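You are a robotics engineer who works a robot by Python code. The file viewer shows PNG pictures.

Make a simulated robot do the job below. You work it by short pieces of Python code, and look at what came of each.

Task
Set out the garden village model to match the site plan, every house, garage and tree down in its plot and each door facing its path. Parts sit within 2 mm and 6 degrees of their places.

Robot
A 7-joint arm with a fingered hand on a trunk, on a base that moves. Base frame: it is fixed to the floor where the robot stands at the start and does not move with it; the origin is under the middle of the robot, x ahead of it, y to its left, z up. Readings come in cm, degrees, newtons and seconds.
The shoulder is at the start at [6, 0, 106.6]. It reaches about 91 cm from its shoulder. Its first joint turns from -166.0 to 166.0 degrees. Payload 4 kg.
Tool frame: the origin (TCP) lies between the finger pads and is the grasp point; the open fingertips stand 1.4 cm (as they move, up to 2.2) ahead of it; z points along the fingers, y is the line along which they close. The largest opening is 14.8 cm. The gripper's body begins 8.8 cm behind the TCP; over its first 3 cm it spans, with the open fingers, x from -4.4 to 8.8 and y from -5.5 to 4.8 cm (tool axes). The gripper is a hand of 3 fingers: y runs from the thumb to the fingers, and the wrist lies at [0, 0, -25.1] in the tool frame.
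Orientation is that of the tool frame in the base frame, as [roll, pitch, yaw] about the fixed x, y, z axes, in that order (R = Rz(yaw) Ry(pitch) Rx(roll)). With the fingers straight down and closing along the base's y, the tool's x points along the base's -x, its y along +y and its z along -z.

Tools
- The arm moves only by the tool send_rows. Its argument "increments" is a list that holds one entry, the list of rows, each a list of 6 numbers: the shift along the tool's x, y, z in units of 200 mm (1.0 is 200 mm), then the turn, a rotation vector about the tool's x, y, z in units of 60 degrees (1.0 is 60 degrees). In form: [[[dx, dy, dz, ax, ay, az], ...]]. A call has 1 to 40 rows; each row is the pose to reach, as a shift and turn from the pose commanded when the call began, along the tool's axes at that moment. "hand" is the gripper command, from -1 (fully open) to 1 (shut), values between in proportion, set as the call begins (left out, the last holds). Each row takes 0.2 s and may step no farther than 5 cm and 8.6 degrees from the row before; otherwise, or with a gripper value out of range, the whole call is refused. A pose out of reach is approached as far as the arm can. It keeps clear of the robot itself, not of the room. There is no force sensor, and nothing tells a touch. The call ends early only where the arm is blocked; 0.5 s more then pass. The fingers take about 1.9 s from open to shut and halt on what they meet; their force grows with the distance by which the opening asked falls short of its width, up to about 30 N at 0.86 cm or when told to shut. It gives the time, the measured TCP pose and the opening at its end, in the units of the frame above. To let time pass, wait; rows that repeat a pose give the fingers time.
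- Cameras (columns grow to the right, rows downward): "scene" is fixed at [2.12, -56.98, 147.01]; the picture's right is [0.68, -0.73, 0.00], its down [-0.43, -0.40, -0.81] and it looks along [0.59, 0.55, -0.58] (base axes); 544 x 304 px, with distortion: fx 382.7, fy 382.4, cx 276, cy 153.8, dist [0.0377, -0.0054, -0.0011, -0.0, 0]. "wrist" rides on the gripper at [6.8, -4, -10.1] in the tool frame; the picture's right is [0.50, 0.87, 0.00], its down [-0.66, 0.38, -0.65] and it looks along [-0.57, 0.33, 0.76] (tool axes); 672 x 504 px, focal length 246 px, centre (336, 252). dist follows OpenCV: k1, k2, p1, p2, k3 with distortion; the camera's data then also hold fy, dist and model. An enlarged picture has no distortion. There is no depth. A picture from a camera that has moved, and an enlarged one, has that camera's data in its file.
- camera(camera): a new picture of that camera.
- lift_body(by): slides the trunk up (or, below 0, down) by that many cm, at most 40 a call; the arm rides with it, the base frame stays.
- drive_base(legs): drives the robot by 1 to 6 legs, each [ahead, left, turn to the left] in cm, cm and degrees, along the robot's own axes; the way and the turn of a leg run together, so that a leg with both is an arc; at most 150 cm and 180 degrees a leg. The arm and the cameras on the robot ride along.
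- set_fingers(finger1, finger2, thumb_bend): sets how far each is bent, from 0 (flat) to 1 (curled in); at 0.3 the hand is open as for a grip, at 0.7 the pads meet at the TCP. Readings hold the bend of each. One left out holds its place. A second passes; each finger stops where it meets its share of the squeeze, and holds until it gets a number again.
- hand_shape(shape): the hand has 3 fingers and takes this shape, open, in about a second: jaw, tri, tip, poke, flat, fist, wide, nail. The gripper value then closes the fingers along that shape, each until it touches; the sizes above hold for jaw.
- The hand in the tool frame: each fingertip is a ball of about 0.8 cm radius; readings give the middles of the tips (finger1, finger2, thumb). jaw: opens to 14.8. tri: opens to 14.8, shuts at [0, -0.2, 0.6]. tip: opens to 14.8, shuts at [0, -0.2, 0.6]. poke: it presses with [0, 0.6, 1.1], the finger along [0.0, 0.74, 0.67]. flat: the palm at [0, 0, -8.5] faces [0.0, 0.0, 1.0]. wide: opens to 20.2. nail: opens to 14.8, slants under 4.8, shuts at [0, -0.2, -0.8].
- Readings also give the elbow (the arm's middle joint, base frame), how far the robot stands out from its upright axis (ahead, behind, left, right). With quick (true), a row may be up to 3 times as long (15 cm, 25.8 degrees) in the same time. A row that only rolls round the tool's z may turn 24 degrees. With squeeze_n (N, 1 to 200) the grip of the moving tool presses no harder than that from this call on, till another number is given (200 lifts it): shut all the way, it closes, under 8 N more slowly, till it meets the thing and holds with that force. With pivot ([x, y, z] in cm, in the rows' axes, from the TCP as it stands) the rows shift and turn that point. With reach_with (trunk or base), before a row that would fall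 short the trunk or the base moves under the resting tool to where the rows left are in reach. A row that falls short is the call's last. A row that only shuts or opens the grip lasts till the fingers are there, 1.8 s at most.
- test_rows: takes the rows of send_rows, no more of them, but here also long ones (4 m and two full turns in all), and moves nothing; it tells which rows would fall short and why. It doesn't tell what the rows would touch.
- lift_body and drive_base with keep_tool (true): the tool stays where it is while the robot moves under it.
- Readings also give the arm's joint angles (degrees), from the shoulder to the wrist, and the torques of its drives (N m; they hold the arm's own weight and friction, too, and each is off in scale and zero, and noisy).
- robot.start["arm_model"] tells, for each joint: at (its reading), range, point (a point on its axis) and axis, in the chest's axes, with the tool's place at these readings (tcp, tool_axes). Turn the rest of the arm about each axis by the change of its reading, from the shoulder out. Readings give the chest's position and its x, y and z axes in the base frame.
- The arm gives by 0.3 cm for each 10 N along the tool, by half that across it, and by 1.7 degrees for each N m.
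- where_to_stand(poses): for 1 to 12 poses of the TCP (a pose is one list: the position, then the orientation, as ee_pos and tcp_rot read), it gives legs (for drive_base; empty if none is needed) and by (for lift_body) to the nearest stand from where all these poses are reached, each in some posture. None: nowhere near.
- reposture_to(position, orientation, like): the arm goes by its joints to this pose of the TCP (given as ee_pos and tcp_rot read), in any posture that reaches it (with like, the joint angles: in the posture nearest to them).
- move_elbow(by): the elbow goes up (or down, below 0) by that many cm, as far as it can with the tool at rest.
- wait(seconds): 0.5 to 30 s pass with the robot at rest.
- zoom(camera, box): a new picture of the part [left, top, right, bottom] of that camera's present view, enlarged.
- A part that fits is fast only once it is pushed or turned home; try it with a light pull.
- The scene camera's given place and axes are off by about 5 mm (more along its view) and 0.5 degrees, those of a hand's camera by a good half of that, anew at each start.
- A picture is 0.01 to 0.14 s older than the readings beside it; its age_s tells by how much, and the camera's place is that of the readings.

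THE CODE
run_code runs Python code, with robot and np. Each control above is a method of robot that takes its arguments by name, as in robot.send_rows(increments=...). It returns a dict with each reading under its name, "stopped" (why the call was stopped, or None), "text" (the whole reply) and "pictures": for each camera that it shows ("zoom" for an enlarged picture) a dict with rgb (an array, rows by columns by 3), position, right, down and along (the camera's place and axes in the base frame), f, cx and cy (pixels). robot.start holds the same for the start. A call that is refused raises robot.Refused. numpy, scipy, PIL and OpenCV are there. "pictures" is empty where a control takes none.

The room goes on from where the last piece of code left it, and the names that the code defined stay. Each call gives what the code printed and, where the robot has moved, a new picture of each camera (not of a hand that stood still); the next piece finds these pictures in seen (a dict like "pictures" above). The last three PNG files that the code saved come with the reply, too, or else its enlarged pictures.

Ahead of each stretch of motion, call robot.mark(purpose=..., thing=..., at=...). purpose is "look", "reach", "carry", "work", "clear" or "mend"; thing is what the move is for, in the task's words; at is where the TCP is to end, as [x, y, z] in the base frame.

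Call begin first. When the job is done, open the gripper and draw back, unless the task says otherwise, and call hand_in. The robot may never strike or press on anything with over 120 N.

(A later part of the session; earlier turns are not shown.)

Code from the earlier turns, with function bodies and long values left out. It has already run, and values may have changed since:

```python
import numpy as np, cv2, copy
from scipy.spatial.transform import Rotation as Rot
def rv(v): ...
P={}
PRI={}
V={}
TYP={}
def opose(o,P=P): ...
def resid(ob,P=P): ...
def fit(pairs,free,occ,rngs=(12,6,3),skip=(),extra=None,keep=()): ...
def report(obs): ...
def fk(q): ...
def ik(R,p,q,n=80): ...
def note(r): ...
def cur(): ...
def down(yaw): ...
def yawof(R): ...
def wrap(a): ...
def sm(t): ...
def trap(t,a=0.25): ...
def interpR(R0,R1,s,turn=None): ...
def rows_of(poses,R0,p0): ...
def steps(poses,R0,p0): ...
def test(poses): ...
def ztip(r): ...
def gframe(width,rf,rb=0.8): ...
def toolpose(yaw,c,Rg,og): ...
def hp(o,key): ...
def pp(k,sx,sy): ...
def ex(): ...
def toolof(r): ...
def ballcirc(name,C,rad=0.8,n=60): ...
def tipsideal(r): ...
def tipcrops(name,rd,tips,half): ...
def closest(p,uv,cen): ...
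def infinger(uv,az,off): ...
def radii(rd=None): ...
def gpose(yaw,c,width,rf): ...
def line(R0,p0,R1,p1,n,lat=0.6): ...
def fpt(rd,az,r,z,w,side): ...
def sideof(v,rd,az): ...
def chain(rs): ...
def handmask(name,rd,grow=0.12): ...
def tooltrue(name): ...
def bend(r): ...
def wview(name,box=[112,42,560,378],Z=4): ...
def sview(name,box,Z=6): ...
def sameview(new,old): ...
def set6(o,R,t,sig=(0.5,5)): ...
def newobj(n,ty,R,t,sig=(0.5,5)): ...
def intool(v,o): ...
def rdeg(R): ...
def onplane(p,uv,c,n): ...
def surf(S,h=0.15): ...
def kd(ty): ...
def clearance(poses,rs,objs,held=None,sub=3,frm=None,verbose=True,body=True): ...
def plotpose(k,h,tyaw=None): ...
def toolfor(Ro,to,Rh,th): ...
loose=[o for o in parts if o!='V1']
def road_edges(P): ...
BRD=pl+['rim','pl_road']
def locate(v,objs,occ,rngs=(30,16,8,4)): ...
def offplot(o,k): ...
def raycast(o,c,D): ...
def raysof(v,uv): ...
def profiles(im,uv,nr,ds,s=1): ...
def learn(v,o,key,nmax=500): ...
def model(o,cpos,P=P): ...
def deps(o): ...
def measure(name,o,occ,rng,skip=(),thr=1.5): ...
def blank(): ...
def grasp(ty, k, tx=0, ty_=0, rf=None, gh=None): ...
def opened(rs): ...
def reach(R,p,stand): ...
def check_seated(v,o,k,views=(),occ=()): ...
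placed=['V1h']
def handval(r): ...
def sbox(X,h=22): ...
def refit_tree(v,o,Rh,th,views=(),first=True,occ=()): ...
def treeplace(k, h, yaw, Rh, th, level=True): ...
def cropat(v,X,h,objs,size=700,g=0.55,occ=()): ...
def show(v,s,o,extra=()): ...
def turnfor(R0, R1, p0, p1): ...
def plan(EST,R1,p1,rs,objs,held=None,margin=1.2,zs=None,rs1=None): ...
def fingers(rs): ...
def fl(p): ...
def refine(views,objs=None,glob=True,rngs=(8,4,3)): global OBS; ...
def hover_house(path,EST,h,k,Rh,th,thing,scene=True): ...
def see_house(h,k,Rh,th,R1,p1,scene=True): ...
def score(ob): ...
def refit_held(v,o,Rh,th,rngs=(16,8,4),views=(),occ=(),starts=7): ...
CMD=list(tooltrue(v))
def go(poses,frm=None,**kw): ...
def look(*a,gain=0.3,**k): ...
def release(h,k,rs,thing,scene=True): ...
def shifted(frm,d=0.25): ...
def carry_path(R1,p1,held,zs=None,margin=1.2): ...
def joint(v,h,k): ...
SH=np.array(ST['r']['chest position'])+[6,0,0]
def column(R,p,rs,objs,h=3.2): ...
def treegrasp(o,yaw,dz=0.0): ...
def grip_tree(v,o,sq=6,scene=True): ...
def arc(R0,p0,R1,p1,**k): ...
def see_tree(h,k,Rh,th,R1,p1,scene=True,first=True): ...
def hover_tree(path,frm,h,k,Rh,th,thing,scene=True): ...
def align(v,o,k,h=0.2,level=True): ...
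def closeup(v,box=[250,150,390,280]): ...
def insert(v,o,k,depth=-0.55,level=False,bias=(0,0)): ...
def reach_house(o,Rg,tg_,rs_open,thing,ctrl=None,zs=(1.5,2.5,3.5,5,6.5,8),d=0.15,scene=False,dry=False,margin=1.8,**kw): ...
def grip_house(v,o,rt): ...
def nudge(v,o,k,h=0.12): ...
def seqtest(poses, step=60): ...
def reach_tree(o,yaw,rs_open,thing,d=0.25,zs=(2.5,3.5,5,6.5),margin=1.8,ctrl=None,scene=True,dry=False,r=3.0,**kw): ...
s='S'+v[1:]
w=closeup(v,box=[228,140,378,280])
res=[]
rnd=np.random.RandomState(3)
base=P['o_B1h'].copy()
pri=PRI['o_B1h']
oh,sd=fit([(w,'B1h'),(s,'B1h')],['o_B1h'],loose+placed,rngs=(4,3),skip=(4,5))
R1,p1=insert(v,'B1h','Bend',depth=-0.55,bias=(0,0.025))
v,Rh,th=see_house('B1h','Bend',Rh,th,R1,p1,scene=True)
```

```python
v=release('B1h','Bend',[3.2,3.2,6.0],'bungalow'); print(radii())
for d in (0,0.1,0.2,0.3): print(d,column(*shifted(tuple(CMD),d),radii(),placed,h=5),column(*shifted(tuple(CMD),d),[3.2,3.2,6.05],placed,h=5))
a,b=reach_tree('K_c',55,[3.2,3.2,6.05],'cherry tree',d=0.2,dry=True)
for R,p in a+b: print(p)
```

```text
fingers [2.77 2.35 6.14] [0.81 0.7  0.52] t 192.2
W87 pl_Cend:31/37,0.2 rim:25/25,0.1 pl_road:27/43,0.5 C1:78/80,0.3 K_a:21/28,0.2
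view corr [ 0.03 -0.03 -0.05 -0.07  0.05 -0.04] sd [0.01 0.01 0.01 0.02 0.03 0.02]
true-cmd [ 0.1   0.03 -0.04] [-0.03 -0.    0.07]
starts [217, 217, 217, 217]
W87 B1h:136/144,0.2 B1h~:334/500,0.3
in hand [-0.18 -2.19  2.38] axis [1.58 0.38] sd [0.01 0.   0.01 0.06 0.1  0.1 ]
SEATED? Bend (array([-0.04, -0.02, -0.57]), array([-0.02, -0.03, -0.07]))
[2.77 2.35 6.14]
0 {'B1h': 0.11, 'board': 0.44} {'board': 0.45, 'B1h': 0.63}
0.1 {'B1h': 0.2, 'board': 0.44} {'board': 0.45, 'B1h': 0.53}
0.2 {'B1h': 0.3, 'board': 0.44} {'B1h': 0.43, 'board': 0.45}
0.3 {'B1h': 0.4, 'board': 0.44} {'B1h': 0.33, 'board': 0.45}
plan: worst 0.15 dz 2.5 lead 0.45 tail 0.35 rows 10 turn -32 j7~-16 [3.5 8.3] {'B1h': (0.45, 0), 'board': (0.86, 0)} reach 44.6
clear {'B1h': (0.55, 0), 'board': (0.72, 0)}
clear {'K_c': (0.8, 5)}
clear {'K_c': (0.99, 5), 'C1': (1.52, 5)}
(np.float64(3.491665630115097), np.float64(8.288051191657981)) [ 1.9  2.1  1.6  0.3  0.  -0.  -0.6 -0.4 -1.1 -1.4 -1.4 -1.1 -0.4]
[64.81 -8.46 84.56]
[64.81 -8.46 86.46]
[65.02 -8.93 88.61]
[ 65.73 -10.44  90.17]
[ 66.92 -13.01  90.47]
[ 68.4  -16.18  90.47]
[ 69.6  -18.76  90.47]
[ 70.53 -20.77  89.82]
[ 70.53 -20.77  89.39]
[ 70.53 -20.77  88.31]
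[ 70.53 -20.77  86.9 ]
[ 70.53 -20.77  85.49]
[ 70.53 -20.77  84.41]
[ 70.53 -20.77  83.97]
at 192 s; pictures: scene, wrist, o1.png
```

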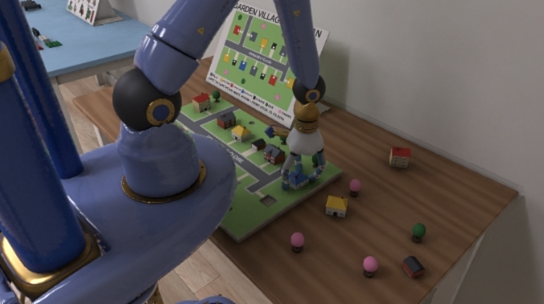

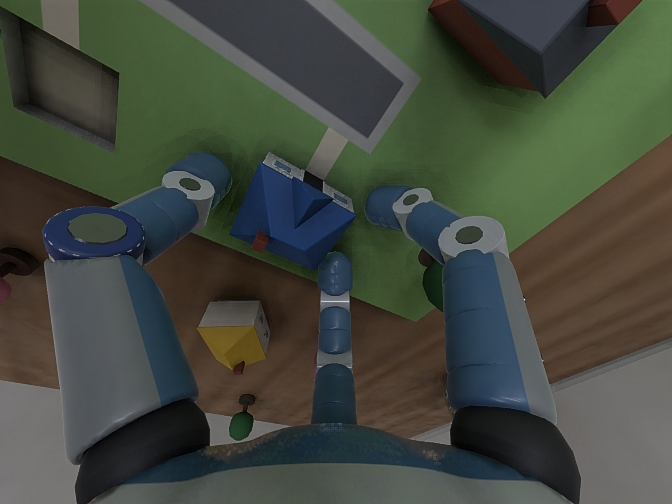

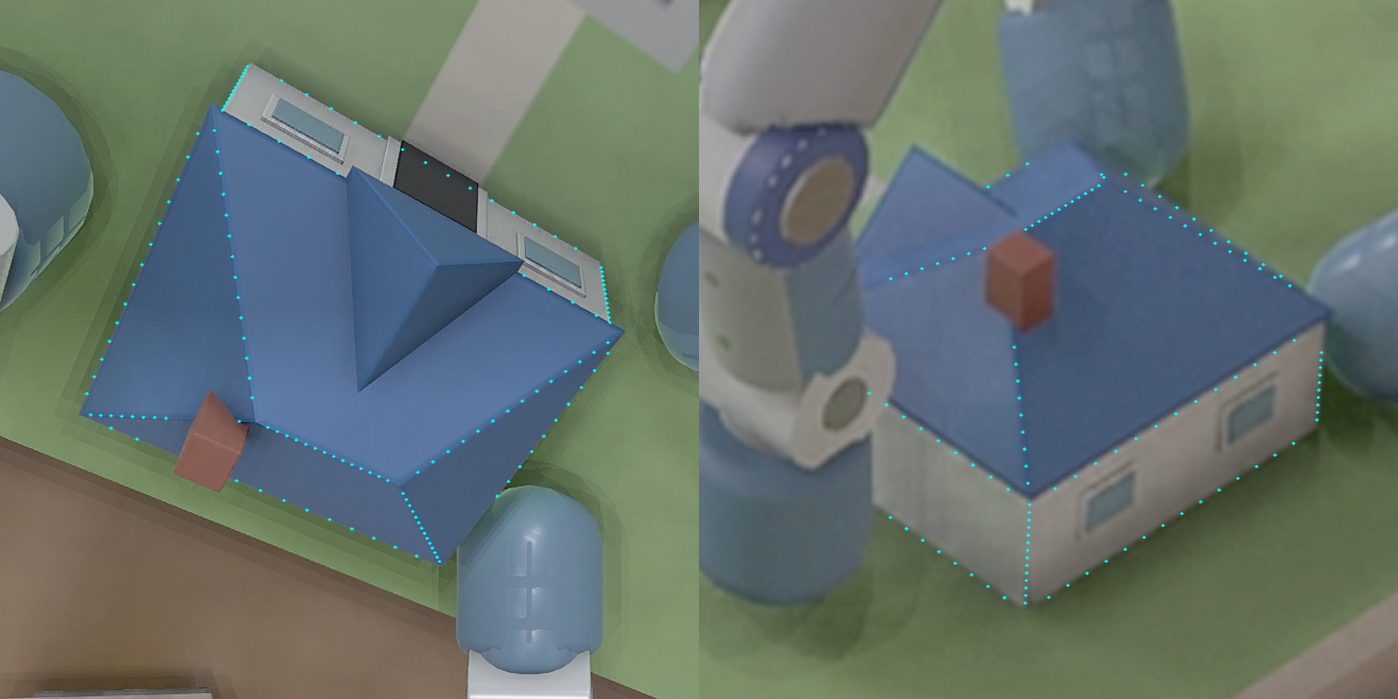

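```python
v=reach_tree('K_c',55,[3.2,3.2,6.05],'cherry tree',d=0.2)
```

```text
plan: worst 0.15 dz 2.5 lead 0.45 tail 0.35 rows 10 turn -32 j7~-16 [3.5 8.3] {'B1h': (0.45, 0), 'board': (0.86, 0)} reach 44.6
clear {'B1h': (0.55, 0), 'board': (0.72, 0)}
clear {'K_c': (0.8, 5)}
clear {'K_c': (0.99, 5), 'C1': (1.52, 5)}
(np.float64(3.491665630115097), np.float64(8.288051191657981)) [ 1.9  2.1  1.6  0.3  0.  -0.  -0.6 -0.4 -1.1 -1.4 -1.4 -1.1 -0.4]
rows 8 stopped None q [8.4, 40.4, -24.0, 108.8, 26.8, 36.2, -14.6] chest z 115.39 t 194.5
rows 6 stopped None q [11.9, 48.0, -19.5, 107.0, 30.0, 30.1, -17.0] chest z 115.39 t 196.1
[2.82 2.78 2.88]
W88 rim:19/19,0.2 C1:37/54,0.4 T2:69/69,0.2 K_a:12/16,0.5 K_c:60/79,0.9
view corr [ 0.02  0.01 -0.01 -0.06  0.03 -0.04] sd [0.01 0.02 0.01 0.08 0.02 0.01]
true-cmd [ 0.11 -0.01  0.07] [ 0.1  -0.13  0.06]
W88 K_c:67/79,0.7
S88 K_c:79/89,0.4
tree in tool [-0.07 -0.1   0.07]
at 196 s; pictures: scene, wrist, o1.png
```

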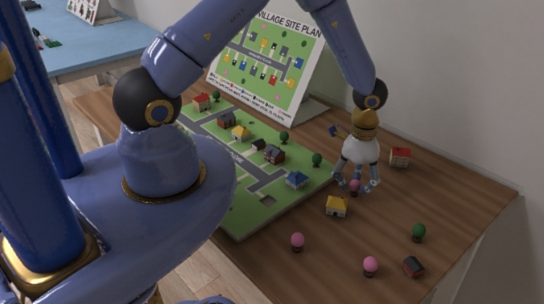

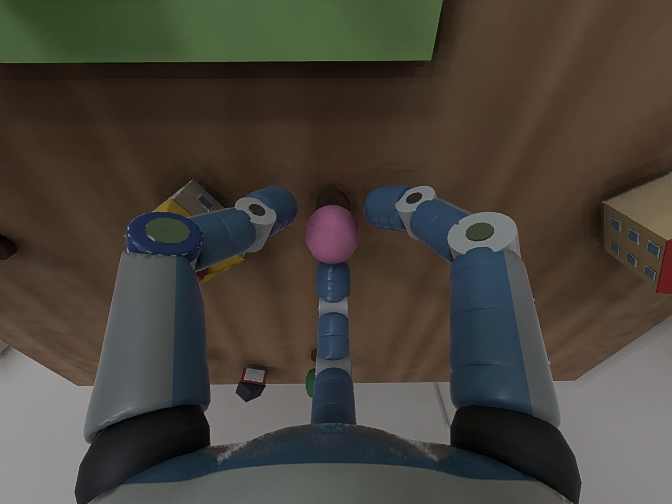

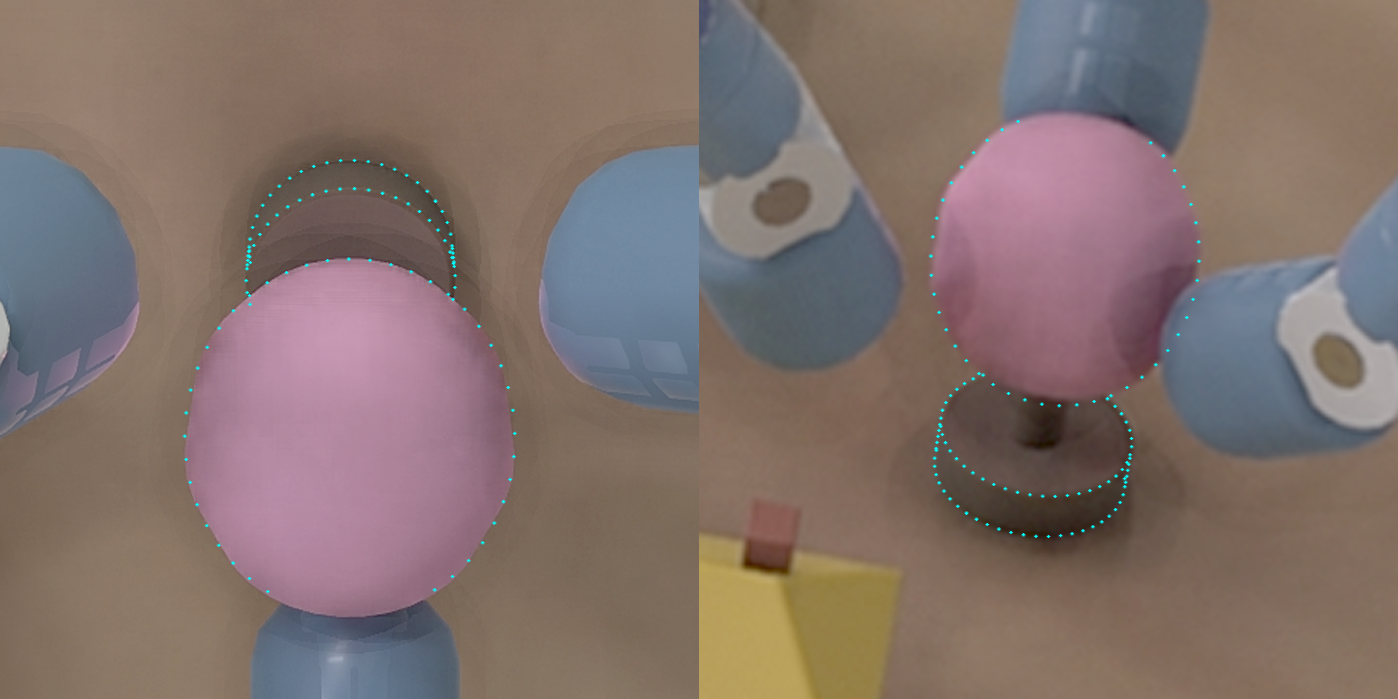

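```python
w,Rh,th=grip_tree(v,'K_c')
R1,p1=treeplace('K1',0.45,5,Rh,th); path,frm=carry_path(R1,p1,('cherry',Rh,th),margin=1.5); print(steps(path,*frm), rdeg(R1@down(5).T))
for R,p in path: print(p)
print(clearance(path,radii(),loose+placed,held=('cherry',Rh,th),frm=frm,verbose=False))
```

```text
197.4 [1.83 1.96 2.01]
W89 K_ch:74/90,0.5
S89 K_ch:91/98,0.4
in hand [-0.05  0.06  3.9 ] axis [-0.25 -0.28] sd [0.   0.01 0.01 0.01 0.24 0.19]
plan: worst 0.32 dz 6 lead 0.45 tail 0.35 rows 17 turn -50 j7~87 [4.3 5.1] {'table*': (0.29, 0), 'board*': (0.9, 16)} reach 49.5
(np.float64(4.348815318847912), np.float64(5.094504937316597)) [ 0.25  0.27 -0.  ]
[ 70.57 -20.77  84.64]
[ 70.57 -20.77  86.25]
[ 70.58 -20.71  88.34]
[ 70.7  -19.57  90.44]
[ 70.99 -17.    92.04]
[ 71.44 -13.06  92.68]
[71.93 -8.74 92.68]
[72.41 -4.42 92.68]
[72.9  -0.1  92.68]
[73.39  4.22 92.68]
[73.88  8.54 92.68]
[74.36 12.87 92.68]
[74.83 17.02 92.66]
[75.16 19.94 91.57]
[75.33 21.44 89.53]
[75.36 21.65 87.57]
[75.36 21.65 86.68]
[75.36 21.65 86.36]
[75.36 21.65 86.23]
{'table*': (0.18, 0), 'board*': (0.45, 18)}
at 197 s; pictures: scene, wrist, o1.png
```

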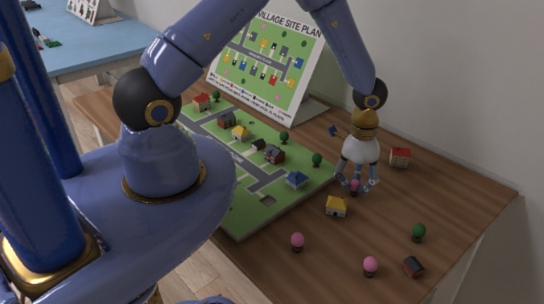

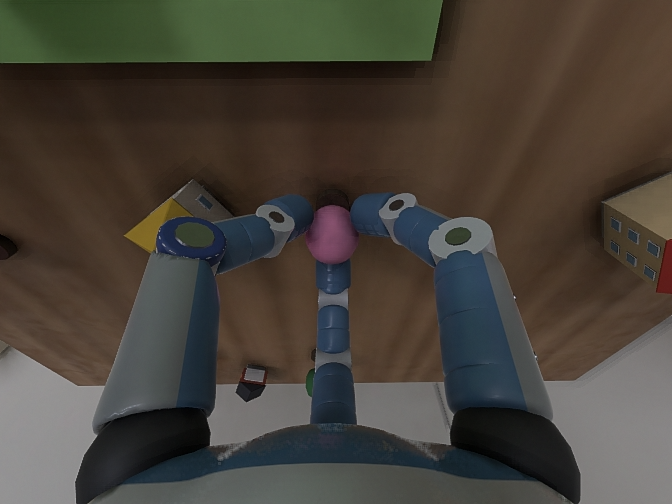

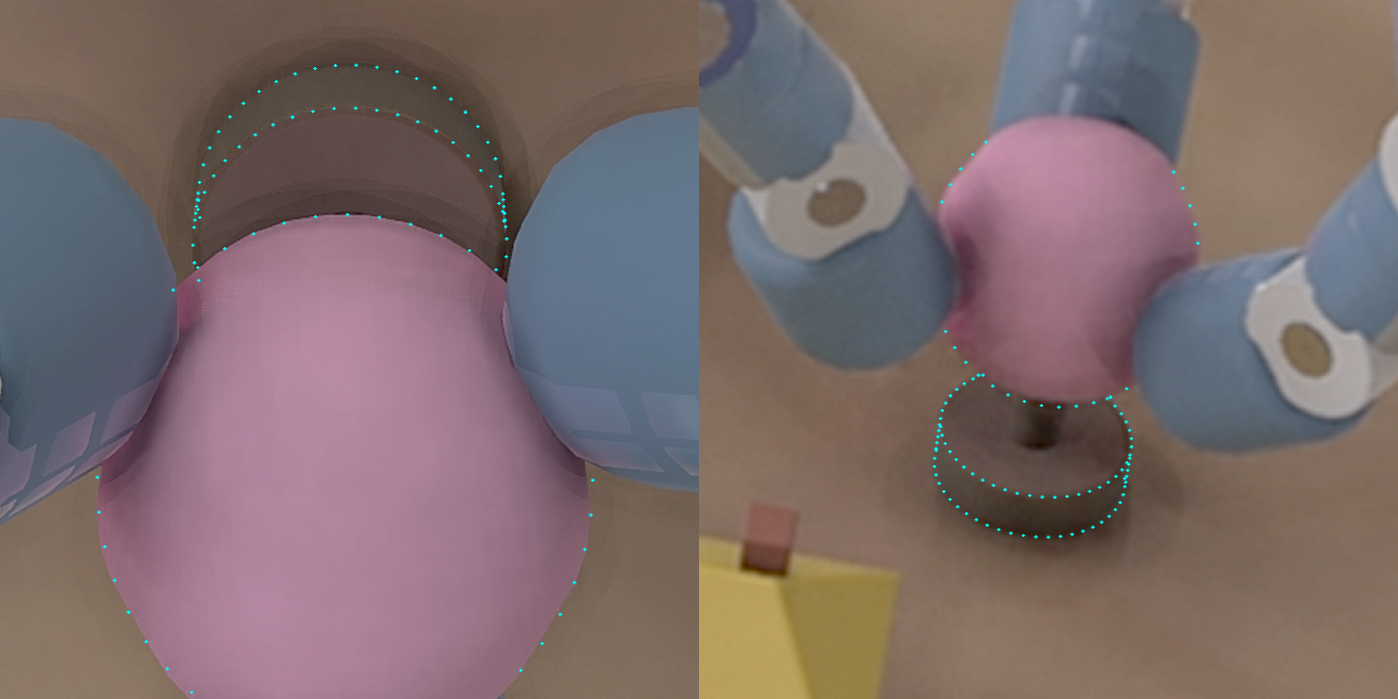

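```python
v,Rh,th=hover_tree(path,frm,'K_ch','K1',Rh,th,'cherry tree',scene=True)
```

```text
rows 19 stopped None q [-49.8, 53.3, -32.9, 96.5, 40.4, 42.6, 81.6] chest z 115.45 t 201.6
[1.83 1.96 1.87]
W90 pl_K1:11/12,0.3 pl_K2:24/32,0.2 rim:11/12,0.7 pl_road:90/99,0.3
view corr [-0.04  0.08 -0.1  -0.01  0.07  0.06] sd [0.01 0.01 0.01 0.04 0.03 0.02]
true-cmd [-0.21  0.01 -0.08] [ 0.02 -0.34 -0.15]
tool err [-0.21  0.01 -0.08] [ 0.02 -0.34 -0.15]
W90 K_ch:75/80,0.4
S90 K_ch:85/90,0.4
in hand [-0.02  0.06  3.9 ] axis [-0.91  0.08] sd [0.01 0.01 0.01 0.01 0.3  0.36]
off [-0.17 -0.01  0.37] tilt [ 0.85 -0.67]
at 202 s; pictures: scene, wrist, o1.png
```

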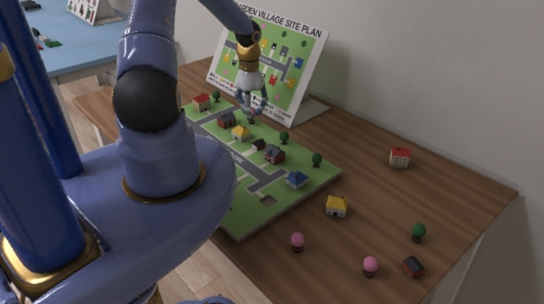

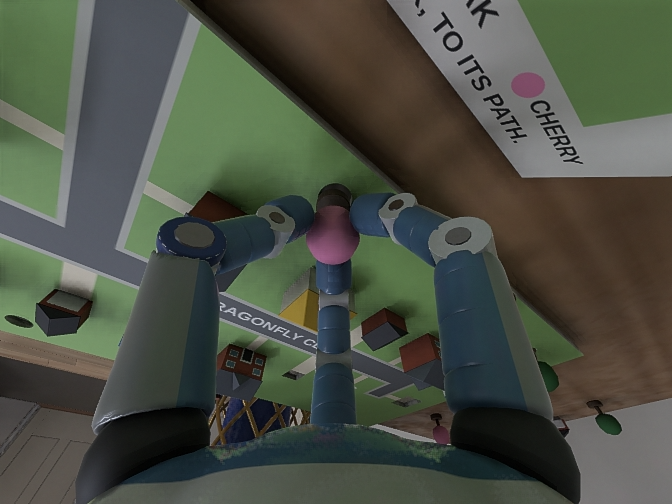

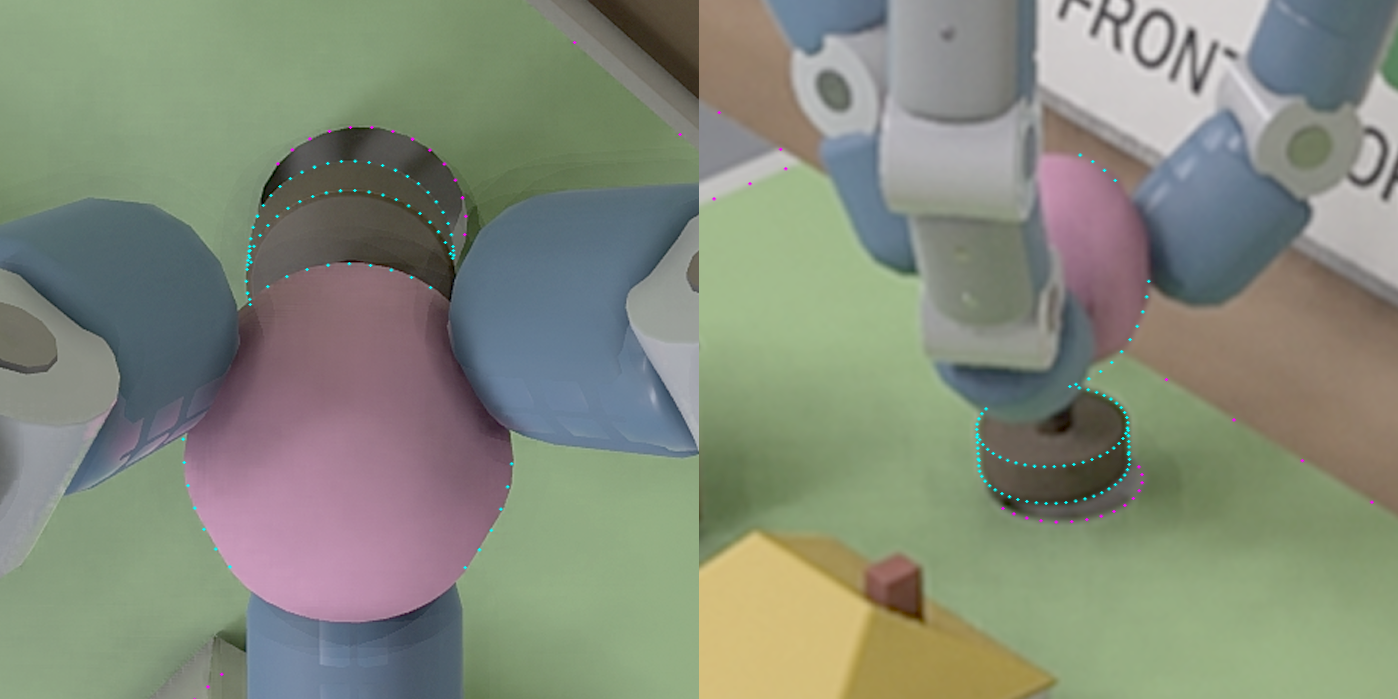

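```python
R1,p1=nudge(v,'K_ch','K1',0.16)
v,Rh,th=see_tree('K_ch','K1',Rh,th,R1,p1,scene=True,first=False)
```

```text
rows 2 stopped None q [-49.5, 53.8, -32.8, 95.8, 40.4, 42.8, 81.7] chest z 115.45 t 202.2
W91 pl_K2:20/29,0.3 rim:8/9,0.2 pl_road:81/92,0.3
view corr [ 0.06  0.11  0.13 -0.13 -0.09  0.03] sd [0.01 0.02 0.02 0.06 0.04 0.02]
true-cmd [-0.03  0.02 -0.  ] [-0.03 -0.26 -0.04]
tool err [0.11 0.02 0.05] [-0.05 -0.03  0.06]
W91 K_ch:62/82,0.7
S91 K_ch:81/89,0.4
in hand [ 0.02 -0.02  3.85] axis [-1.31  1.33] sd [0.01 0.01 0.01 0.01 0.31 0.34]
off [0.14 0.11 0.26] tilt [ 2.12 -0.38]
at 202 s; pictures: scene, wrist, o1.png
```

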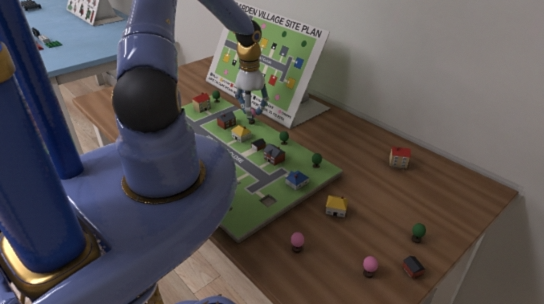

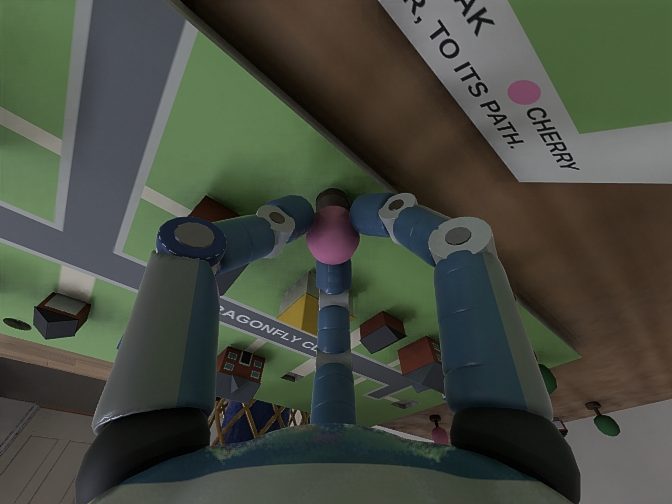

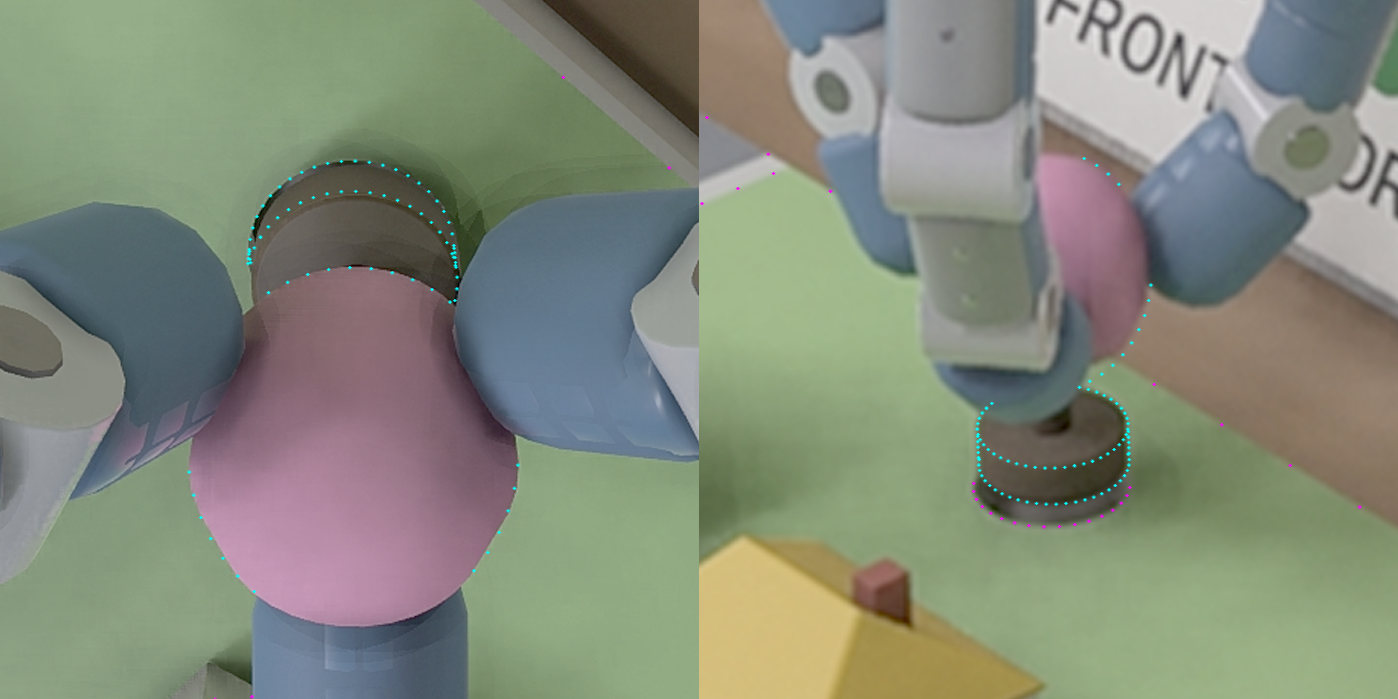

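```python
def setaxis(Rh,ax):
    a=np.r_[np.radians(ax),0]; a[2]=-np.sqrt(1-a@a); return Rot.from_rotvec(np.cross(Rh[:,2],a)).as_matrix()@Rh
Rh=setaxis(Rh,[-0.8,0.0]); th=np.array([-0.025,0.06,3.9]); Rt,pt_=tooltrue(v); newobj('K_ch','cherry',Rt@Rh,Rt@th+pt_); print(offplot('K_ch','K1'))
s='S'+v[1:]; ob=measure(s,'K_ch',loose+placed,4,(4,5)); report([ob])
w=closeup(v,box=[290,165,380,245]); show(w,(s,),'K_ch',BRD)
print(V[s].keys())
```

```text
(array([0.11, 0.03, 0.21]), array([  0.69,  -0.67, -45.35]))
S91 K_ch:47/63,0.9
dict_keys(['p', 'cam', 'R', 't', 'mask', 'pyr', 'rd'])
at 202 s; pictures: o1.png
```

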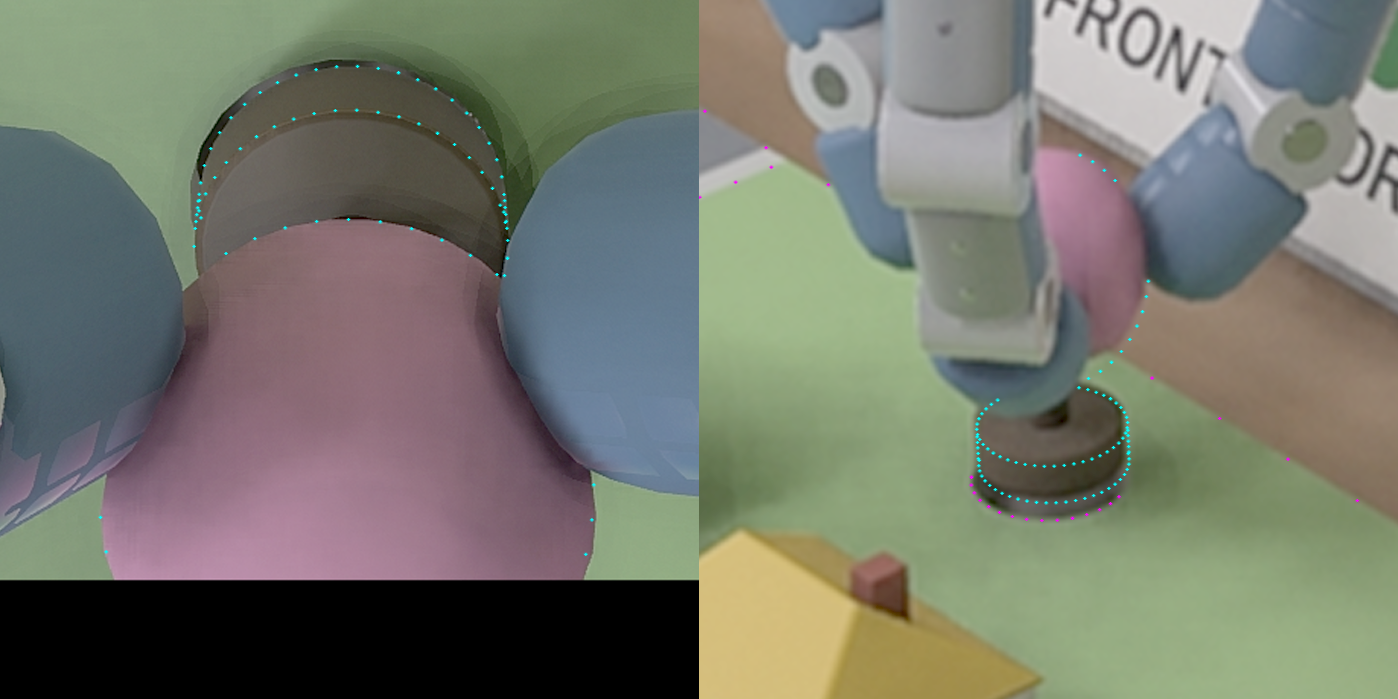

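```python
def see_fixed(h,k,Rh,th,p1,scene=True,box=[290,165,380,245]):
    newobj(h,TYP[h],CMD[0]@Rh,CMD[0]@th+p1)
    v,s=look(scene=plotpose(k,2)[1] if scene else None,occ=[h],rngs=(40,24,12,6,4)); Rt,pt_=tooltrue(v); print('tool err',pt_-p1)
    newobj(h,TYP[h],Rt@Rh,Rt@th+pt_); print('off',offplot(h,k)[0])
    w=closeup(v,box=box); show(w,s,h,BRD); return v
EST=tooltrue(v); p1=EST[1]+[-0.12,-0.045,-0.1]; go([(EST[0],EST[1]+(p1-EST[1])*[0.8,0.8,0.4]),(EST[0],p1)],frm=EST)
v=see_fixed('K_ch','K1',Rh,th,p1)
```

```text
rows 2 stopped None q [-49.5, 53.7, -32.8, 96.0, 40.5, 42.6, 81.5] chest z 115.45 t 202.8
W93 pl_K2:18/27,0.2 rim:8/9,0.2 pl_road:86/95,0.3
view corr [ 0.    0.03  0.15 -0.04  0.06 -0.01] sd [0.01 0.02 0.02 0.06 0.04 0.02]
true-cmd [0.03 0.01 0.06] [ 0.   -0.19 -0.03]
tool err [ 0.05 -0.    0.06]
off [ 0.05 -0.02  0.18]
at 203 s; pictures: scene, wrist, o1.png
```

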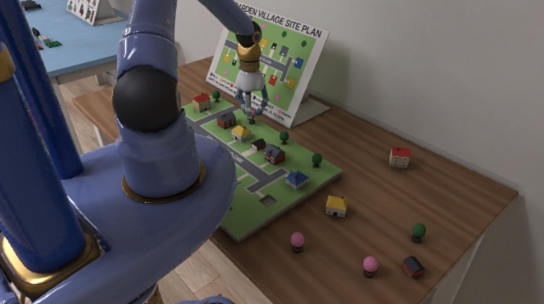

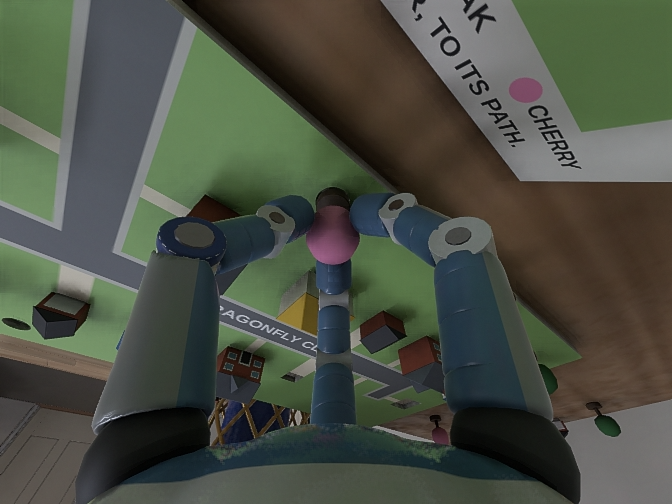

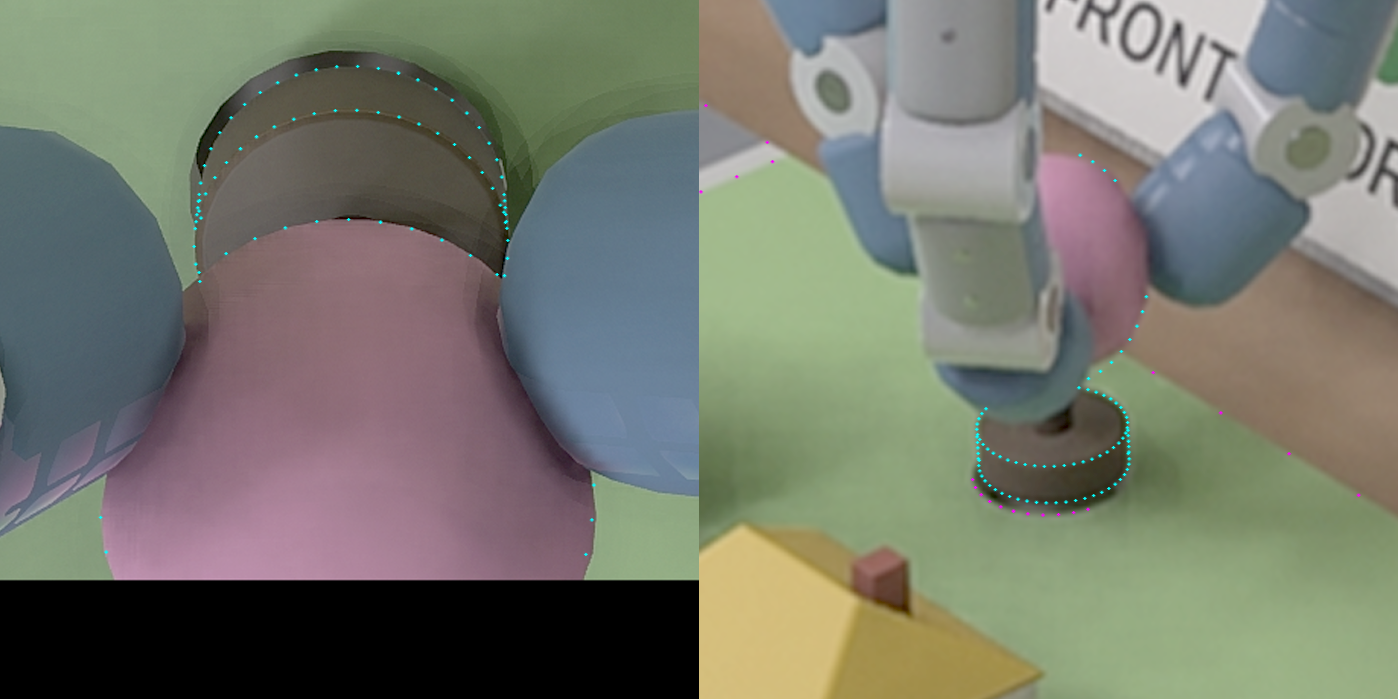

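```python
R1,p1=insert(v,'K_ch','K1',depth=-0.57,bias=(0.01,-0.015))
v=see_fixed('K_ch','K1',Rh,th,p1)
for ty in (0,3,-3):
    Rg,tg_,rs=grasp('town',0,ty_=ty); A=toolfor(*opose('T2'),Rg,tg_); B=toolfor(*plotpose('Tnear',-0.55),Rg,tg_)
    print(ty,column(*A,[3.1,3.1,6],loose+placed),round(reach(*A,SH),1),'|',column(*B,[3.1,3.1,6],placed))
print(P['d_town'])
```

```text
rows 4 stopped None q [-49.1, 54.5, -32.2, 95.7, 40.8, 42.0, 81.3] chest z 115.45 t 204.0
W95 pl_K2:4/5,0.3 rim:7/8,0.3 pl_road:78/89,0.3
view corr [-0.1   0.05 -0.01  0.05  0.    0.07] sd [0.01 0.02 0.02 0.06 0.05 0.03]
true-cmd [0.1  0.02 0.07] [-0.04 -0.12  0.01]
tool err [0.08 0.01 0.03]
off [ 0.09 -0.   -0.54]
0 {'T2': 0.57} 65.1 | {}
3 {'T2': 0.55} 64.3 | {}
-3 {'T2': 0.55} 65.9 | {}
[1.99 2.29 4.39 5.9  2.41 0.11 1.66 0.61]
at 204 s; pictures: scene, wrist, o1.png
```

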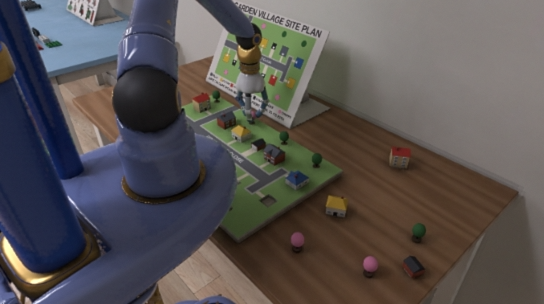

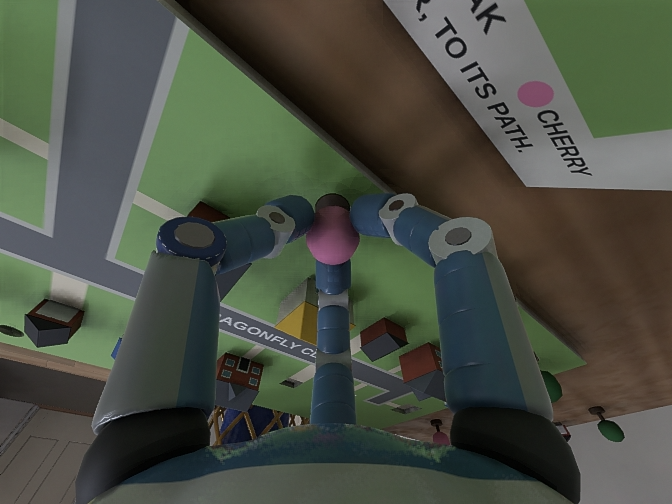

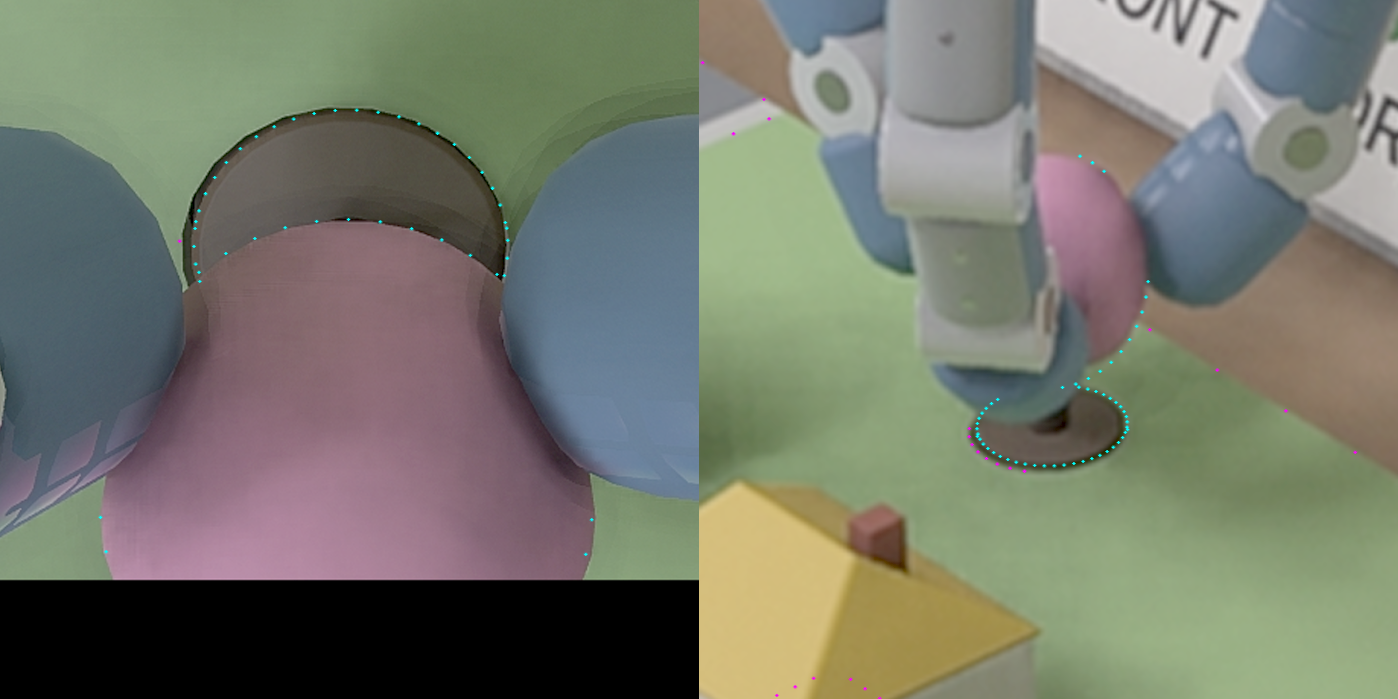

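```python
v=release('K_ch','K1',[3.15,3.15,5.9],'cherry tree'); print(radii())
print(column(*CMD,radii(),placed),column(*CMD,[3.15,3.15,6],placed))
Rg,tg_,rs=grasp('town',0,ty_=4)
pa=reach_house('T2',Rg,tg_,[3.15,3.15,6.0],'townhouse',d=0.0,dry=True,zs=(3.5,5,6.5),ctrl=[(74,4)]); print(test(pa))
for R,p in pa: print(p,round(reach(R,p,SH),1))
```

```text
fingers [2.66 3.   3.82] [0.43 0.49 0.74] t 205.3
W97 pl_K2:3/5,0.4 rim:7/8,0.3 pl_road:58/69,0.3
view corr [-0.11  0.04 -0.01  0.07 -0.01  0.06] sd [0.01 0.02 0.03 0.05 0.06 0.03]
true-cmd [0.08 0.01 0.05] [-0.   -0.12 -0.  ]
[2.66 3.   3.82]
{'K_ch': 0.59} {'K_ch': 0.95}
plan: worst 0.18 dz 3.5 lead 0.45 tail 0.35 rows 17 turn 26 j7~7 [4.4 2.3] {'T2': (0.63, 16), 'K_ch': (1.02, 0)} reach 63.9
clear {'T2': (0.58, 16), 'K_ch': (1.0, 0)}
(np.float64(4.360500367591644), np.float64(2.299341725851901)) [ 2.1  1.7  0.2  0.   0.   0.   0.   0.   0.   0.   0.   0.  -0.  -0.9 -1.7 -1.6 -1.2 -0.7 -0.2]
every row is in reach
fingertips at the last pose, as now bent (base frame): [[93.4, -24.7, 83.3], [89.3, -27.3, 83.0], [88.8, -21.4, 82.8]]
[75.36 21.64 86.23] 49.5
[75.34 21.49 88.31] 49.3
[75.27 20.13 89.99] 48.5
[75.29 17.32 90.22] 47.4
[75.66 13.22 90.22] 46.3
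[76.42  8.92 90.22] 45.8
[77.49  4.7  90.22] 46.1
[78.8   0.54 90.22] 47.1
[80.32 -3.55 90.22] 48.6
[82.   -7.57 90.22] 50.6
[ 83.83 -11.53  90.22] 53.1
[ 85.77 -15.43  90.22] 55.9
[ 87.82 -19.28  90.22] 58.9
[ 89.54 -22.34  90.22] 61.6
[ 90.58 -24.14  89.28] 63.2
[ 90.9  -24.69  87.61] 63.8
[ 90.9  -24.69  85.97] 63.9
[ 90.9  -24.69  84.8 ] 64.0
[ 90.9  -24.69  84.1 ] 64.0
[ 90.9  -24.69  83.87] 64.1
at 205 s; pictures: scene, wrist, o1.png
```

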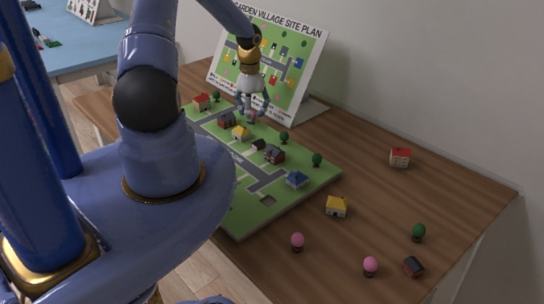

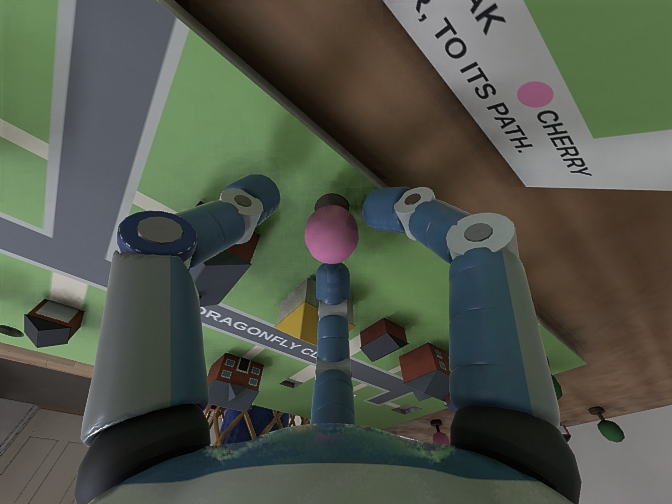

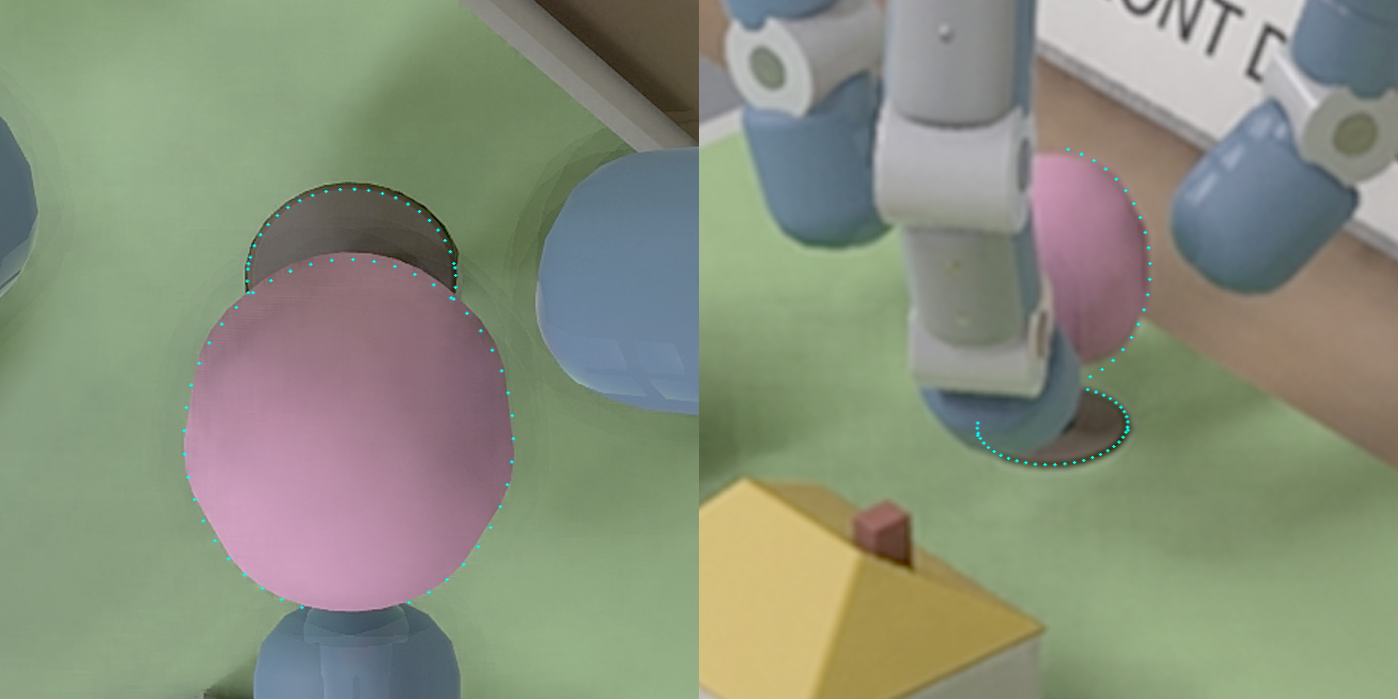

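```python
v=reach_house('T2',Rg,tg_,[3.15,3.15,6.0],'townhouse',d=0.0,zs=(5,),ctrl=[(74,4)],scene=True,squeeze_n=10)
```

```text
plan: worst 0.17 dz 5 lead 0.45 tail 0.35 rows 18 turn 26 j7~7 [4.3 2.2] {'T2': (0.63, 17), 'K_ch': (1.0, 0)} reach 63.9
clear {'T2': (0.58, 17), 'K_ch': (0.98, 0)}
(np.float64(4.26576034826554), np.float64(2.2493764628840274)) [ 1.8  2.1  1.5  0.3  0.   0.   0.   0.   0.   0.   0.   0.   0.  -0.3 -1.7 -2.  -1.4 -1.1 -0.8 -0.5 -0.2]
rows 22 stopped None q [13.9, 77.5, -27.1, 42.4, 33.0, 63.4, 23.9] chest z 115.47 t 210.0
[3.26 3.21 5.87]
W98 C1:3/3,0.1 T2:116/116,0.2
view corr [ 0.03  0.03  0.03 -0.13  0.05  0.09] sd [0.01 0.02 0.01 0.1  0.04 0.1 ]
true-cmd [-0.05  0.05 -0.13] [-0.34  0.4   0.  ]
part off [ 0.05  0.06 -0.13]
at 210 s; pictures: scene, wrist, o1.png
```

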